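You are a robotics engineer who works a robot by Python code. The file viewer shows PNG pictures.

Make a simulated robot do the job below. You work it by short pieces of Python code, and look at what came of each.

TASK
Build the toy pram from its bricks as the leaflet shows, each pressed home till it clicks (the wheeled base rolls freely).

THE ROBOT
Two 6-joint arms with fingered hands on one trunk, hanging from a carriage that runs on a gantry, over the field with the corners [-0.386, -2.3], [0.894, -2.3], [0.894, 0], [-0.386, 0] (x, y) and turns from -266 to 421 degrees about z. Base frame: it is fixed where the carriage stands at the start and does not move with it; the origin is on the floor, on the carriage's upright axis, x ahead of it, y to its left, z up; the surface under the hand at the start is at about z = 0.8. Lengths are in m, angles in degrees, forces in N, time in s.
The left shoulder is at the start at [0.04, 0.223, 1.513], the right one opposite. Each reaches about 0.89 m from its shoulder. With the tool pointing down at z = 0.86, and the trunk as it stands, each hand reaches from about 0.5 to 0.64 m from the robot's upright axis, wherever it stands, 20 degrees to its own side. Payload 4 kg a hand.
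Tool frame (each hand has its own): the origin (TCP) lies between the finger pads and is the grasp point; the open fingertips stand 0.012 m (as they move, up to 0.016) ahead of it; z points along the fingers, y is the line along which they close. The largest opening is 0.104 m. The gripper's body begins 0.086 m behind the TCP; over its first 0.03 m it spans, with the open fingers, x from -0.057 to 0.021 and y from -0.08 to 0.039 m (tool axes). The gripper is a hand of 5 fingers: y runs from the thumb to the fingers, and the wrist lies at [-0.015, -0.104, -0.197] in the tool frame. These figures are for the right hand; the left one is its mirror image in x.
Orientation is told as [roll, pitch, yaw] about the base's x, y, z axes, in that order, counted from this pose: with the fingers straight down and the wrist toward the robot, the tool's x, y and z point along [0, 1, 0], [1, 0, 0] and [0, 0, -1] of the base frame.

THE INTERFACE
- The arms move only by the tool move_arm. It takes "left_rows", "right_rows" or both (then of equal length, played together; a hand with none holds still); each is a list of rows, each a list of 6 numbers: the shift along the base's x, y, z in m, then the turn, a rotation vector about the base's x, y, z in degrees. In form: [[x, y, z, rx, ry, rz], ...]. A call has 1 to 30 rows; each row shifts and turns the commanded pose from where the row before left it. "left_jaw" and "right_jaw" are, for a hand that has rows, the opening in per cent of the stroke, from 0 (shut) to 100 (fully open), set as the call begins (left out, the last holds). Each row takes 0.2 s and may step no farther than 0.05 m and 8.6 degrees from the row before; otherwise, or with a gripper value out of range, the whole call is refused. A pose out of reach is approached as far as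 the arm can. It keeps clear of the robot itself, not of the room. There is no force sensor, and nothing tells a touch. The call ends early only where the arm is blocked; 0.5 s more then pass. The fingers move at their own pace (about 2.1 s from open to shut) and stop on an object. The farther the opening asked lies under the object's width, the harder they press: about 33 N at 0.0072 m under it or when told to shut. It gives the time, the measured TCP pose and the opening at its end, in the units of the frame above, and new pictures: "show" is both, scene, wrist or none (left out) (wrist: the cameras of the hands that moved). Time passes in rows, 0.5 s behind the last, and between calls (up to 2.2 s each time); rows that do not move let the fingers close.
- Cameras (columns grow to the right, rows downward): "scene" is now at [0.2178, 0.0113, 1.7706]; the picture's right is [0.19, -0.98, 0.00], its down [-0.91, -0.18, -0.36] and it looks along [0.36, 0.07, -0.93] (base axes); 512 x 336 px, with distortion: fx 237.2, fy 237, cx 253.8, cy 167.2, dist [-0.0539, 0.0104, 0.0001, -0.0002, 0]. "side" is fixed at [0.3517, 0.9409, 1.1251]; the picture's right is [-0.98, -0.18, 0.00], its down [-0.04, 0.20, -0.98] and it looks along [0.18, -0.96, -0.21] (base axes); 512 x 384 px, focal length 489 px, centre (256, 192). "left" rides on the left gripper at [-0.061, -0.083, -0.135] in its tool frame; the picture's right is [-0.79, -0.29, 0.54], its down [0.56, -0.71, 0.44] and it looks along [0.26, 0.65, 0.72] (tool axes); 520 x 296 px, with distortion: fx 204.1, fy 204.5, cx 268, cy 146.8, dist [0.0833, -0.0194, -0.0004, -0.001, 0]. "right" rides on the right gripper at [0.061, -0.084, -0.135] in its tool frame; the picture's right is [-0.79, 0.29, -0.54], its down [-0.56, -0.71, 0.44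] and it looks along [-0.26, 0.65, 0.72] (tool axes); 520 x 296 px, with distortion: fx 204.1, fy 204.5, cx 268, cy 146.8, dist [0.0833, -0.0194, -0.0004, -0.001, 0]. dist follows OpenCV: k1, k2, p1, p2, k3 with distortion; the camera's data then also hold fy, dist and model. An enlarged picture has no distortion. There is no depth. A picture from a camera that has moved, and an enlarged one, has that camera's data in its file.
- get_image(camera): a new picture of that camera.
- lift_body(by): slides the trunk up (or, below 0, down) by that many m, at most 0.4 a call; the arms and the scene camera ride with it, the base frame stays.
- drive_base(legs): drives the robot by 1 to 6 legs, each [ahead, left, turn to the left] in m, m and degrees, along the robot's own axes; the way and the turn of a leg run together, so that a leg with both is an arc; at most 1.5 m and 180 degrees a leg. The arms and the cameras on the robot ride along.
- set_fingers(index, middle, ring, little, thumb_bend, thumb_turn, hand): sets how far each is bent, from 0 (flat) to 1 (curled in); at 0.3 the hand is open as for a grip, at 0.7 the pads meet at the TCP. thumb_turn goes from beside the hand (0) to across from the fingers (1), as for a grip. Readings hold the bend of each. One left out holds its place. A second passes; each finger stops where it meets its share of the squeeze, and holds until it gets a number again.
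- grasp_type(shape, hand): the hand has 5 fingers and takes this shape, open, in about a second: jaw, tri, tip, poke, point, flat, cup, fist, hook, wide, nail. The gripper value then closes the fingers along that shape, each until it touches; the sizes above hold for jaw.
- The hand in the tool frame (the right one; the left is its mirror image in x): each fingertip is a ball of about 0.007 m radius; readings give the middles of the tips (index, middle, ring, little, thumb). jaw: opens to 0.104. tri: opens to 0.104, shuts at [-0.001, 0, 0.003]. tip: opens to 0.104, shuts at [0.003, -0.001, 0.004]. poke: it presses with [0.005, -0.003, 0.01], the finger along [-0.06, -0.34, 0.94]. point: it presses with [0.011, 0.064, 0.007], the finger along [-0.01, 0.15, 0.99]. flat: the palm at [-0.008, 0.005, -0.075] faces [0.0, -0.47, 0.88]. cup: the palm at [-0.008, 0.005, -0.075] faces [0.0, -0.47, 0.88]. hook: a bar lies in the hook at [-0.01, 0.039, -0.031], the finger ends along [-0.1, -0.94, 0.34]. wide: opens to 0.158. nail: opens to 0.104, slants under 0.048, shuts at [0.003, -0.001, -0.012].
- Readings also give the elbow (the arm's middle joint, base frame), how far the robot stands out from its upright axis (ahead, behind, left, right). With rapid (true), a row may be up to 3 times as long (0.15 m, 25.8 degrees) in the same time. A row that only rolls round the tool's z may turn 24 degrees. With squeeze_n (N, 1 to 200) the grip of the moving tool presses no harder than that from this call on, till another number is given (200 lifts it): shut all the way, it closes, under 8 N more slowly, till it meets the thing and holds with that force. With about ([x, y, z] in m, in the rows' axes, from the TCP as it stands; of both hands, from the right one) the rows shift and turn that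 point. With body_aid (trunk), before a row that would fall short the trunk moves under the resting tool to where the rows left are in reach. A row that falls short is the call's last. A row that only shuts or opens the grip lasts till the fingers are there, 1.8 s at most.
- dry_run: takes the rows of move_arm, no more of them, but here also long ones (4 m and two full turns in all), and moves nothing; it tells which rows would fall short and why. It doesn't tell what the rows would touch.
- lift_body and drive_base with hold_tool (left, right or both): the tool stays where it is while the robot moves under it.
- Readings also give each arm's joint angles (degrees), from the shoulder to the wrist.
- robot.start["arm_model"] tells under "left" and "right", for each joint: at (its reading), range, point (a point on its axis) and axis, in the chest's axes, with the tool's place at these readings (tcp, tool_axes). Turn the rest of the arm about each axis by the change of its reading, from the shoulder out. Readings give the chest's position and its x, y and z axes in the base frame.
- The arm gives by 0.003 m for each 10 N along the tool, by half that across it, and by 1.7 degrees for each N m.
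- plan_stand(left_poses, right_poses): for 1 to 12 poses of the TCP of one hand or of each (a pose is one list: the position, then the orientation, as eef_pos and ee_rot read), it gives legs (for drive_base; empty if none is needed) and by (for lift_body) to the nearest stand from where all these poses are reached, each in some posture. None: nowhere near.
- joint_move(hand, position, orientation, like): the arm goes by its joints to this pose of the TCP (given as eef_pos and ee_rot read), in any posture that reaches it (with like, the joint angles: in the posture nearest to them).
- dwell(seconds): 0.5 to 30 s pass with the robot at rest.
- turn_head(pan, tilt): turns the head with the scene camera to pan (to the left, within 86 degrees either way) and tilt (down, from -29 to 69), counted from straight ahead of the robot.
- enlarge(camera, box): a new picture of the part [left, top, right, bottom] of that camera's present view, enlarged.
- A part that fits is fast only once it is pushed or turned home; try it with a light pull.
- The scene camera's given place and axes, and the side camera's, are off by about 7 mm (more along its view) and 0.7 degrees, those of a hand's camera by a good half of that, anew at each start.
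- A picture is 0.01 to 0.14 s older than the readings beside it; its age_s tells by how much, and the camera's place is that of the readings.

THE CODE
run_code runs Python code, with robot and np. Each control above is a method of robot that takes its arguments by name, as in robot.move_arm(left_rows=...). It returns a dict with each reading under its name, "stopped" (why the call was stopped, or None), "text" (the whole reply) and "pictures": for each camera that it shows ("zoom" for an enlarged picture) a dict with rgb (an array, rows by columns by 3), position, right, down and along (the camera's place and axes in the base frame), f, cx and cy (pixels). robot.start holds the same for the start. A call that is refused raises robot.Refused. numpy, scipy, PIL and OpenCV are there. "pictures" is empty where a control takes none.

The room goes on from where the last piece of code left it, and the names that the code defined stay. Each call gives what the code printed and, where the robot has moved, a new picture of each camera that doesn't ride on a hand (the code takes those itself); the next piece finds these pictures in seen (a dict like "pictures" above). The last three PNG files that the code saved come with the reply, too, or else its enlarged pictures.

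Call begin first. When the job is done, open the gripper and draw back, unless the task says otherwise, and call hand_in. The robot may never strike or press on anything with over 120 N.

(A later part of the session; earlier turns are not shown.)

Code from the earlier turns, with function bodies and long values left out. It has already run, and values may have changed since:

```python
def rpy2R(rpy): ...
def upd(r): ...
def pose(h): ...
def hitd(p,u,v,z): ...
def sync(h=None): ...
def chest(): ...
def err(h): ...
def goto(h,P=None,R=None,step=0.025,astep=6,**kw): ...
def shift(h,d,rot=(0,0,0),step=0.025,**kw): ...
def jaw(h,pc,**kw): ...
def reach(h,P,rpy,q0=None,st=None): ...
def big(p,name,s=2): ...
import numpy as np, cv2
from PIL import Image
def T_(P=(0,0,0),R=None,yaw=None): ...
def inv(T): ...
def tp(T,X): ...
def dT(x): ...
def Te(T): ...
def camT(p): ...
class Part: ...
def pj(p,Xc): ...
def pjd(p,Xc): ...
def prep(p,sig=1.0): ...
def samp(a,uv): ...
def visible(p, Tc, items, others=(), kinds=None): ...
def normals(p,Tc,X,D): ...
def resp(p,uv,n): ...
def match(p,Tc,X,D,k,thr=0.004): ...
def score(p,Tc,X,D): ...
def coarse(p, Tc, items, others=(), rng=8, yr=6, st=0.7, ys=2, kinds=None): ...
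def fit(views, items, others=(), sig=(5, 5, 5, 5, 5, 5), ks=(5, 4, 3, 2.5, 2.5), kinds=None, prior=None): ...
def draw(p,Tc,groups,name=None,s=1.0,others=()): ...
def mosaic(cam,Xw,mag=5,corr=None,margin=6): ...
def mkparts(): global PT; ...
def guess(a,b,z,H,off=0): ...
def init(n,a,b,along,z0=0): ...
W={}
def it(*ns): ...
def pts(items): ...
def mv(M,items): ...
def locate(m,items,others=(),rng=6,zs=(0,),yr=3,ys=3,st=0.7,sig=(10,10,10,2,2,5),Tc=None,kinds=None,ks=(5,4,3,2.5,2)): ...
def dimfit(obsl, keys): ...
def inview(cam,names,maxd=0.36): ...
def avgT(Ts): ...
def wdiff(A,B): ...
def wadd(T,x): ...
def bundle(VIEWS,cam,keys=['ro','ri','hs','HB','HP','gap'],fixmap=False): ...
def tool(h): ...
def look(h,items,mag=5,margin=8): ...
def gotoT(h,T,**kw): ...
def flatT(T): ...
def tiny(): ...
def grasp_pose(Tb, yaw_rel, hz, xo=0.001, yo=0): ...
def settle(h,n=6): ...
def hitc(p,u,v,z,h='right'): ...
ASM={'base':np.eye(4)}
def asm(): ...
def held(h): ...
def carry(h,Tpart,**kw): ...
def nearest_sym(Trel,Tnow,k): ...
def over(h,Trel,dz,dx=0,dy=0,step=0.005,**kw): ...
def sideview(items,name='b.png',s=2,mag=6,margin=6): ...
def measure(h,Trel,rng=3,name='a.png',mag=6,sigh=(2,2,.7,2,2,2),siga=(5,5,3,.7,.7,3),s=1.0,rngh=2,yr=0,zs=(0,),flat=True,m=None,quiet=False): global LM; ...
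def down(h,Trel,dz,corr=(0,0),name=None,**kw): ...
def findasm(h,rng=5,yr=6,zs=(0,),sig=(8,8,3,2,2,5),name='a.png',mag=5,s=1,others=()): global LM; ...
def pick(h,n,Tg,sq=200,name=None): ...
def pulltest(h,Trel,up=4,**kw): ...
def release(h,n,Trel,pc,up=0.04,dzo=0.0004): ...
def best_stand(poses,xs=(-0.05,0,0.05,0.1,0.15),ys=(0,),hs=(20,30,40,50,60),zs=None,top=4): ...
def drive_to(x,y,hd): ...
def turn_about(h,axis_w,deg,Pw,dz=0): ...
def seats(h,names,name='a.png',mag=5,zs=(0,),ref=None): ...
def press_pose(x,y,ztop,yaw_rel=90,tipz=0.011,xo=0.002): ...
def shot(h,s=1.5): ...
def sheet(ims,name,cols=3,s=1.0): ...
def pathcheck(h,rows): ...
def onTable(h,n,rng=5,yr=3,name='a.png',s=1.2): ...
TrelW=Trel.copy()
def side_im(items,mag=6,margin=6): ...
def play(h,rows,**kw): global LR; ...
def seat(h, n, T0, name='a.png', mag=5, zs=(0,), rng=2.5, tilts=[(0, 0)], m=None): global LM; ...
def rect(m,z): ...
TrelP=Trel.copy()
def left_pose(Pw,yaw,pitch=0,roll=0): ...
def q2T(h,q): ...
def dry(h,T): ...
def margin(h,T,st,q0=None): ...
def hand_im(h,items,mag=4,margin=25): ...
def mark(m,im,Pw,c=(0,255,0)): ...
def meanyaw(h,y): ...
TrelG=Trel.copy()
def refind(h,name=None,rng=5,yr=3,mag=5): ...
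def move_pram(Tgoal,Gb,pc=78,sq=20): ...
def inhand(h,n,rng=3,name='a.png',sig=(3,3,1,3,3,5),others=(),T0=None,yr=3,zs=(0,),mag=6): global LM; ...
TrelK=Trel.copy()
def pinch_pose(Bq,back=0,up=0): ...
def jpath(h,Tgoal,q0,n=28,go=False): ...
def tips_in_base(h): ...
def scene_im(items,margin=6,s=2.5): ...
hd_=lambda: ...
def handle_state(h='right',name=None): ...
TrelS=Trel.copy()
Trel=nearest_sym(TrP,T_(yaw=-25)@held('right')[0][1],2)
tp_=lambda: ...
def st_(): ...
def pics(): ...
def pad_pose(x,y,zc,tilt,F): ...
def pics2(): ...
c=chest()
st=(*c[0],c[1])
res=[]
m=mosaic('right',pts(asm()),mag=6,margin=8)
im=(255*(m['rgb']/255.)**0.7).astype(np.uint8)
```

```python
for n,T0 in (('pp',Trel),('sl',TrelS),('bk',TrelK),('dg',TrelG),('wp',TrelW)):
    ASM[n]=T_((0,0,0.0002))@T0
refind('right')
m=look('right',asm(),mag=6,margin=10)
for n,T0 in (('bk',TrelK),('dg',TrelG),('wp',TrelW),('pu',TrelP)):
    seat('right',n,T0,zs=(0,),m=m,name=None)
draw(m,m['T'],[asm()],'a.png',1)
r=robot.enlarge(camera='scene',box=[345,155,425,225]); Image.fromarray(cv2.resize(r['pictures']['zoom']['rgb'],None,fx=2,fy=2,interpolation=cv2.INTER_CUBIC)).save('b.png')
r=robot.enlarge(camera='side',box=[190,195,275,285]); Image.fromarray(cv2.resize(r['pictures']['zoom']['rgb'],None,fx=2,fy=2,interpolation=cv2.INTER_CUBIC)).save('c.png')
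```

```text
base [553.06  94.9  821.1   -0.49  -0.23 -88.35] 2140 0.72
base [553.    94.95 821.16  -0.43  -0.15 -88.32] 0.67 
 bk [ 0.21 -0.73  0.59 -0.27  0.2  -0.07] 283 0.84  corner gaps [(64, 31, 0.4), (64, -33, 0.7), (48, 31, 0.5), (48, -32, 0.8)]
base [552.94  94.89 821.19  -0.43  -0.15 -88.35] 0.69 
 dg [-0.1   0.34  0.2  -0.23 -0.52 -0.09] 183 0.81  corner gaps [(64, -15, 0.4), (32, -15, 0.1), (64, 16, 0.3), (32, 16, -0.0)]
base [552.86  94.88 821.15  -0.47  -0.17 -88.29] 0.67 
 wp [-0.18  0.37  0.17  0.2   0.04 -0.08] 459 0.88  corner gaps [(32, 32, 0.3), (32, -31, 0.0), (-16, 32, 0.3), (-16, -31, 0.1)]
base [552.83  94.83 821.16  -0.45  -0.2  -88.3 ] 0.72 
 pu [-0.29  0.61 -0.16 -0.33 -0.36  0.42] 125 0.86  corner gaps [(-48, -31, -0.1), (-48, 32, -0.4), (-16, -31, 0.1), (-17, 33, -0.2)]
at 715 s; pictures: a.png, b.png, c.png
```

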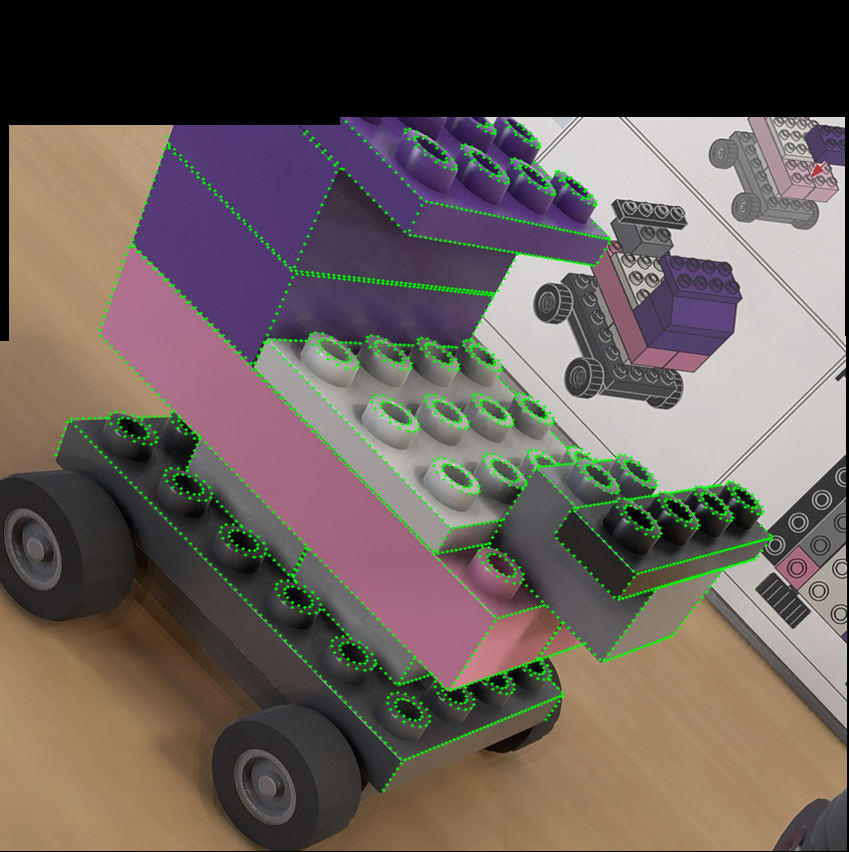

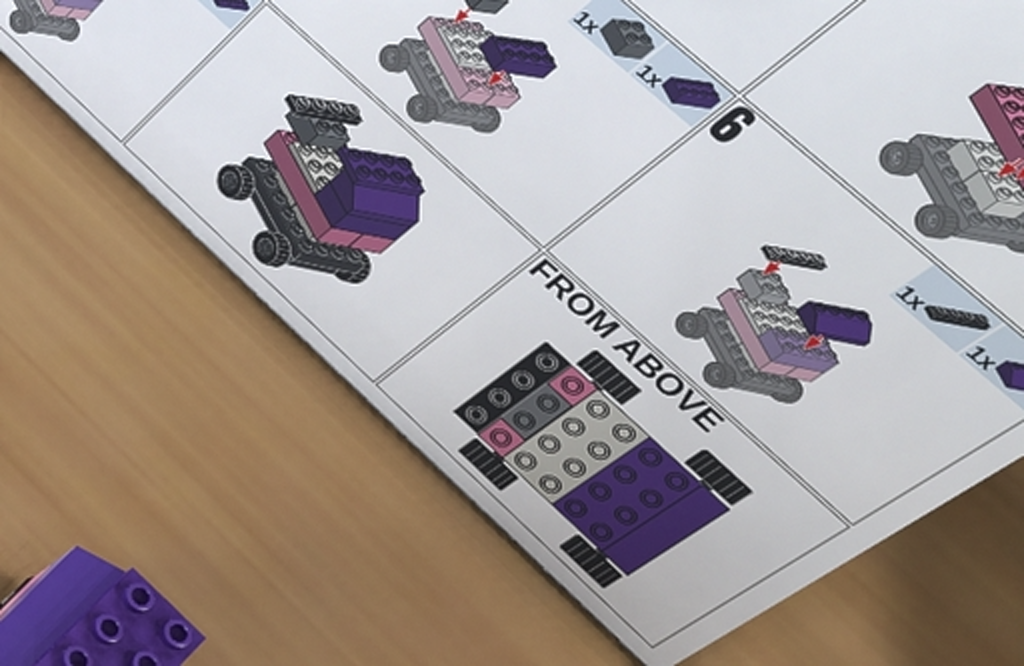

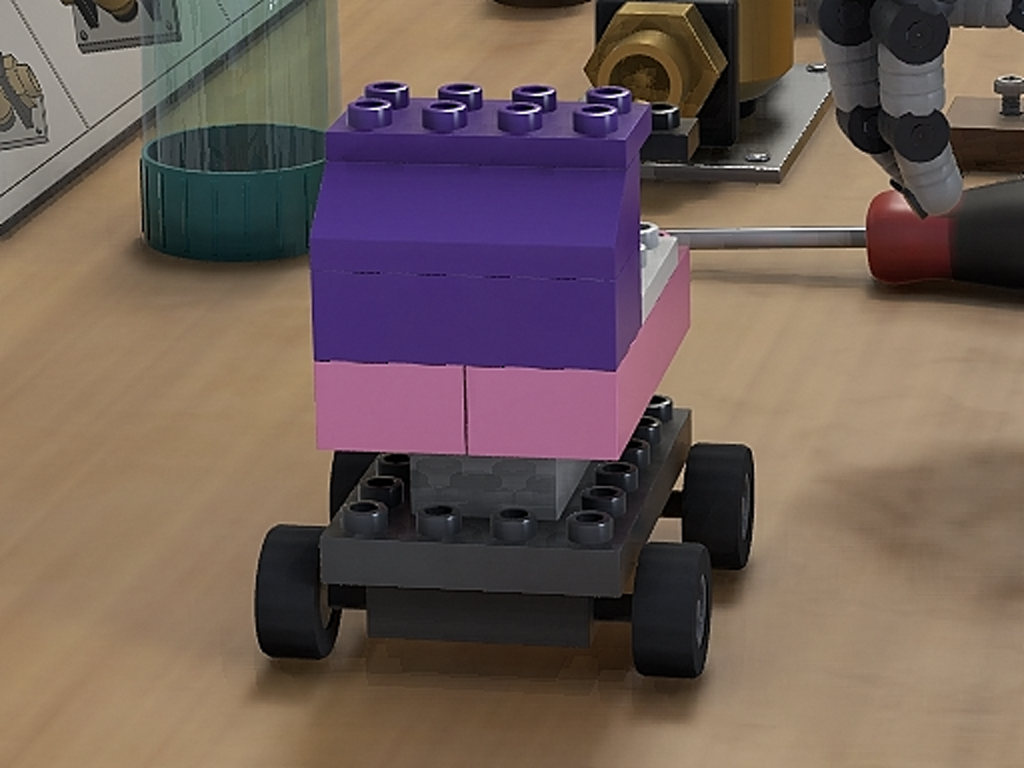

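```python
goto('right',(0.53,-0.06,0.885),[0,-8,55],step=0.015,astep=4)
settle('right',2)
for n,T0 in (('pp',Trel),('sl',TrelS),('bk',TrelK),('dg',TrelG),('wp',TrelW),('pu',TrelP)):
    ASM[n]=T_((0,0,0.0002))@T0
refind('right')
m=look('right',asm(),mag=6,margin=10)
for n,T0 in (('bk',TrelK),('dg',TrelG)):
    seat('right',n,T0,zs=(0,),m=m,name=None)
draw(m,m['T'],[asm()],'b.png',1)
m=mosaic('right',pts([(PT[k],W['base']@ASM[k]) for k in ('bk','dg')]),mag=6,margin=6)
im=(255*(m['rgb']/255.)**0.55).astype(np.uint8)
Image.fromarray(cv2.resize(im,None,fx=2.5,fy=2.5,interpolation=cv2.INTER_CUBIC)).save('a.png'); print(im.shape)
```

```text
base [552.32  94.65 822.59  -0.38  -0.24 -88.36] 2171 0.8
base [552.34  94.63 822.64  -0.34  -0.19 -88.37] 0.75 
 bk [-0.32  0.4  -0.07 -0.36 -0.43  0.25] 270 0.85  corner gaps [(63, 32, -0.2), (64, -31, 0.2), (48, 32, -0.3), (48, -31, 0.1)]
base [552.32  94.61 822.65  -0.34  -0.18 -88.36] 0.77 
 dg [-0.22  0.21  0.07 -0.41 -0.67 -0.05] 171 0.78  corner gaps [(64, -16, 0.4), (32, -16, -0.0), (64, 16, 0.1), (32, 16, -0.2)]
(307, 388, 3)
at 718 s; pictures: scene, side, b.png, a.png
```

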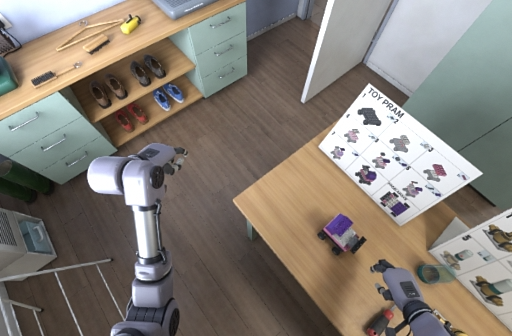

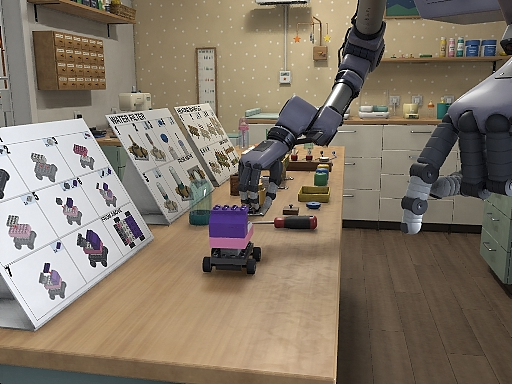

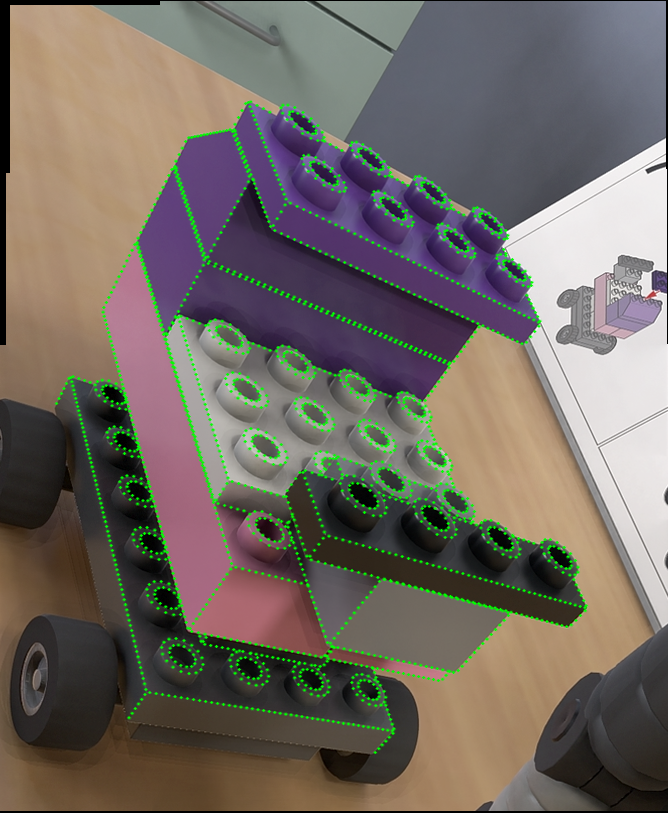

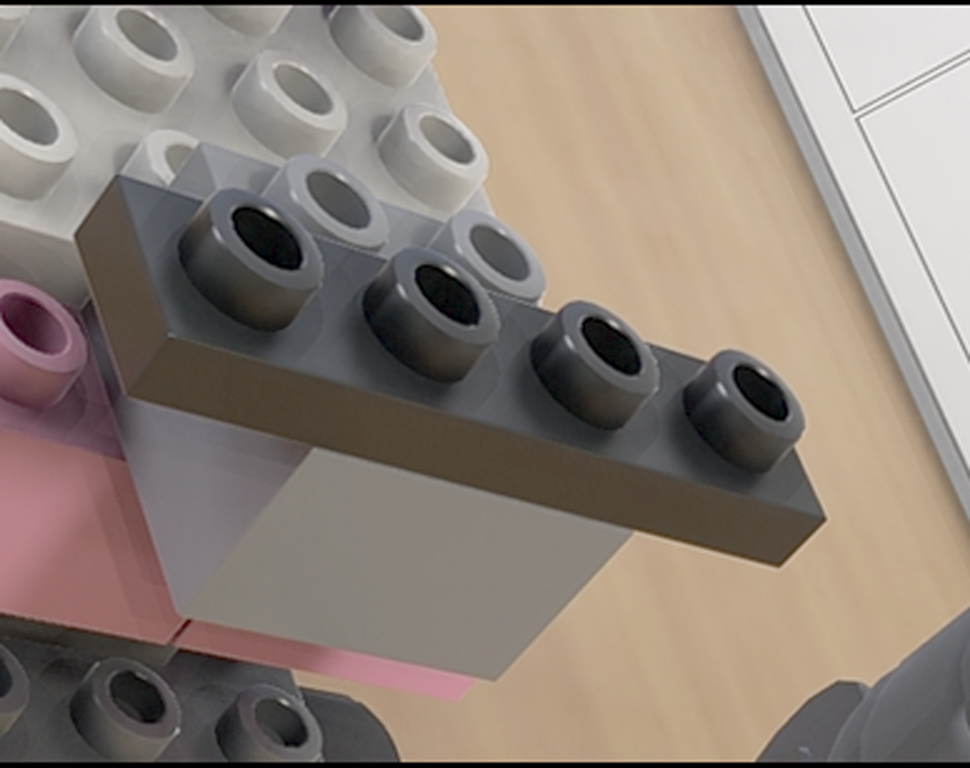

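```python
goto('right',(0.50,-0.07,0.94),[0,-8,45],step=0.015,astep=4)
upd(robot.lift_body(by=0.12)); sync()
upd(robot.grasp_type(shape='jaw',hand='right')); upd(robot.grasp_type(shape='jaw',hand='left'))
jaw('right',100,squeeze_n=200); jaw('left',100,squeeze_n=200)
drive_to(0.0,0,chest()[1])
upd(robot.dwell(seconds=3))
r=robot.enlarge(camera='side',box=[190,195,275,285]); Image.fromarray(cv2.resize(r['pictures']['zoom']['rgb'],None,fx=2,fy=2,interpolation=cv2.INTER_CUBIC)).save('c.png')
print(pose('right')[0],pose('left')[0])
```

```text
right hand would fall short: row 5 (row 5: joint 1 at its end (1 is at the shoulder); short by 0.01 m and 1.0 degrees; the last pose is in reach with the trunk moved by 0.05 m; with body_aid the robot looks for a place from which the rows are in reach)
right fingertips at the last pose, as now bent (base frame): [[0.51, -0.051, 0.939], [0.523, -0.062, 0.939], [0.509, -0.099, 0.995], [0.517, -0.113
Traceback (most recent call last):
  File "code172", line 1, in <module>
    goto('right',(0.50,-0.07,0.94),[0,-8,45],step=0.015,astep=4)
    ~~~~^^^^^^^^^^^^^^^^^^^^^^^^^^^^^^^^^^^^^^^^^^^^^^^^^^^^^^^^
  File "code9", line 29, in goto
    return play(h,mkrows(*CMD[h],P,R,step,astep),**kw)
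  File "code80", line 6, in play
    if pathcheck(h,rows)<2: raise RuntimeError('path out of reach')
                            ^^^^^^^^^^^^^^^^^^^^^^^^^^^^^^^^^^^^^^^
RuntimeError: path out of reach
at 718 s; pictures: scene, side
```

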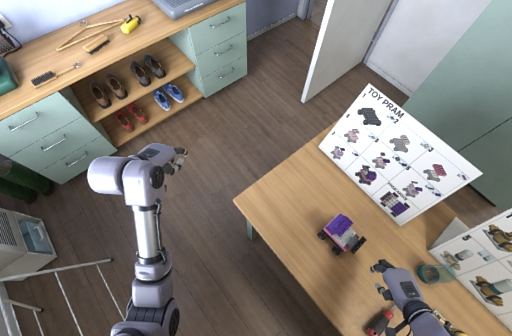

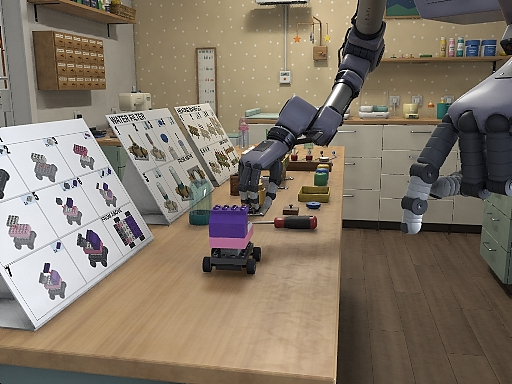

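```python
upd(robot.lift_body(by=0.15)); sync()
print(chest(),pose('right')[0])
upd(robot.grasp_type(shape='jaw',hand='right')); upd(robot.grasp_type(shape='jaw',hand='left'))
jaw('right',100,squeeze_n=200); jaw('left',100,squeeze_n=200)
drive_to(0.03,0,chest()[1])
upd(robot.dwell(seconds=3))
r=robot.enlarge(camera='side',box=[190,195,275,285]); Image.fromarray(cv2.resize(r['pictures']['zoom']['rgb'],None,fx=2,fy=2,interpolation=cv2.INTER_CUBIC)).save('c.png')
print(pose('right')[0],pose('left')[0])
```

```text
(array([ 0.0982, -0.0009,  1.5433]), np.float64(50.343345954887496)) [ 0.528  -0.0613  1.0344]
stand (array([0.0299, 0.0016, 1.5442]), np.float64(50.343345954887496)) [ 0.4606 -0.0613  1.0349] [0.1741 0.5365 1.1728]
[ 0.4605 -0.0613  1.035 ] [0.1741 0.5366 1.1728]
at 727 s; pictures: scene, side, c.png
```

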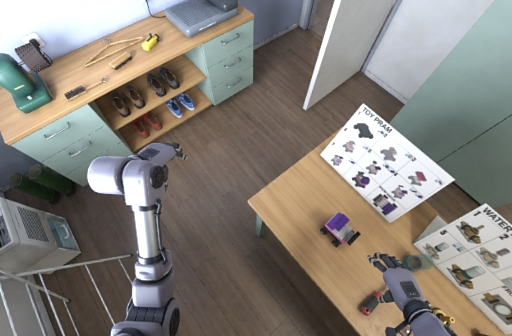

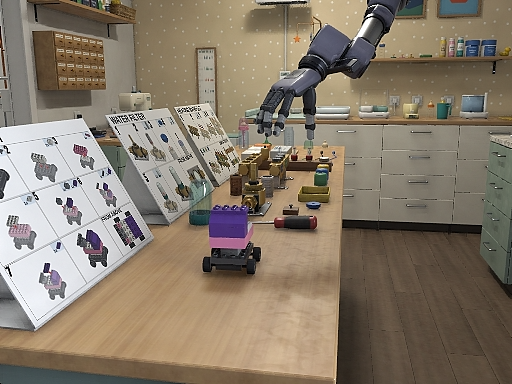

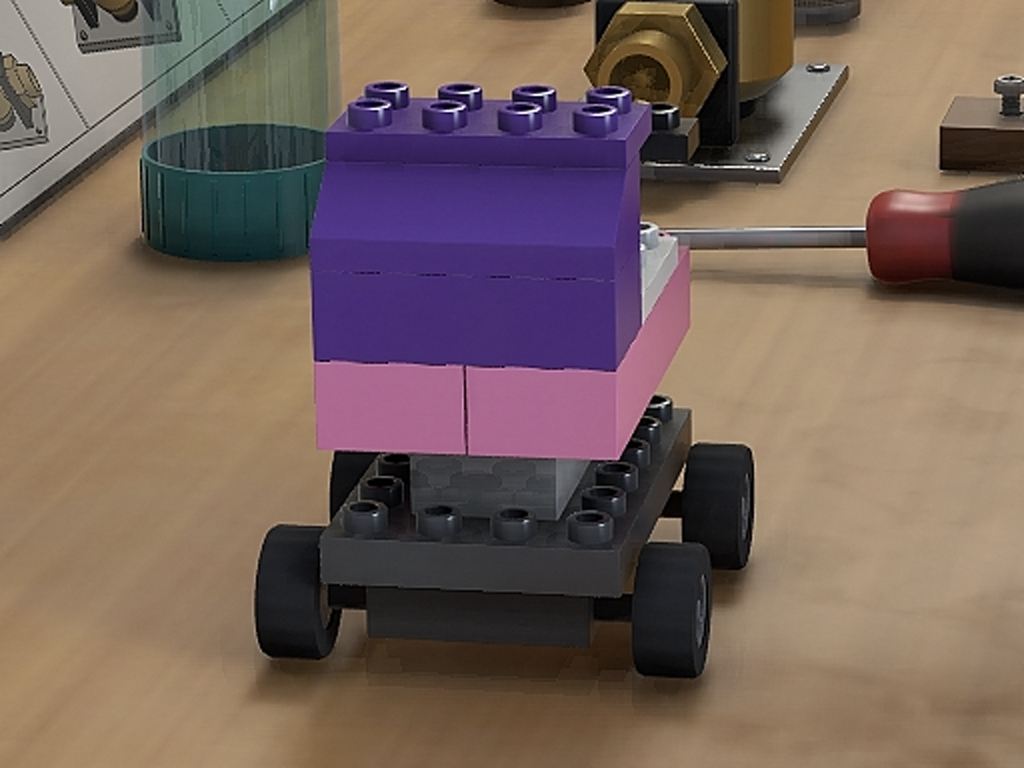

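Request:
hand_in()

```text
Handed in.
```

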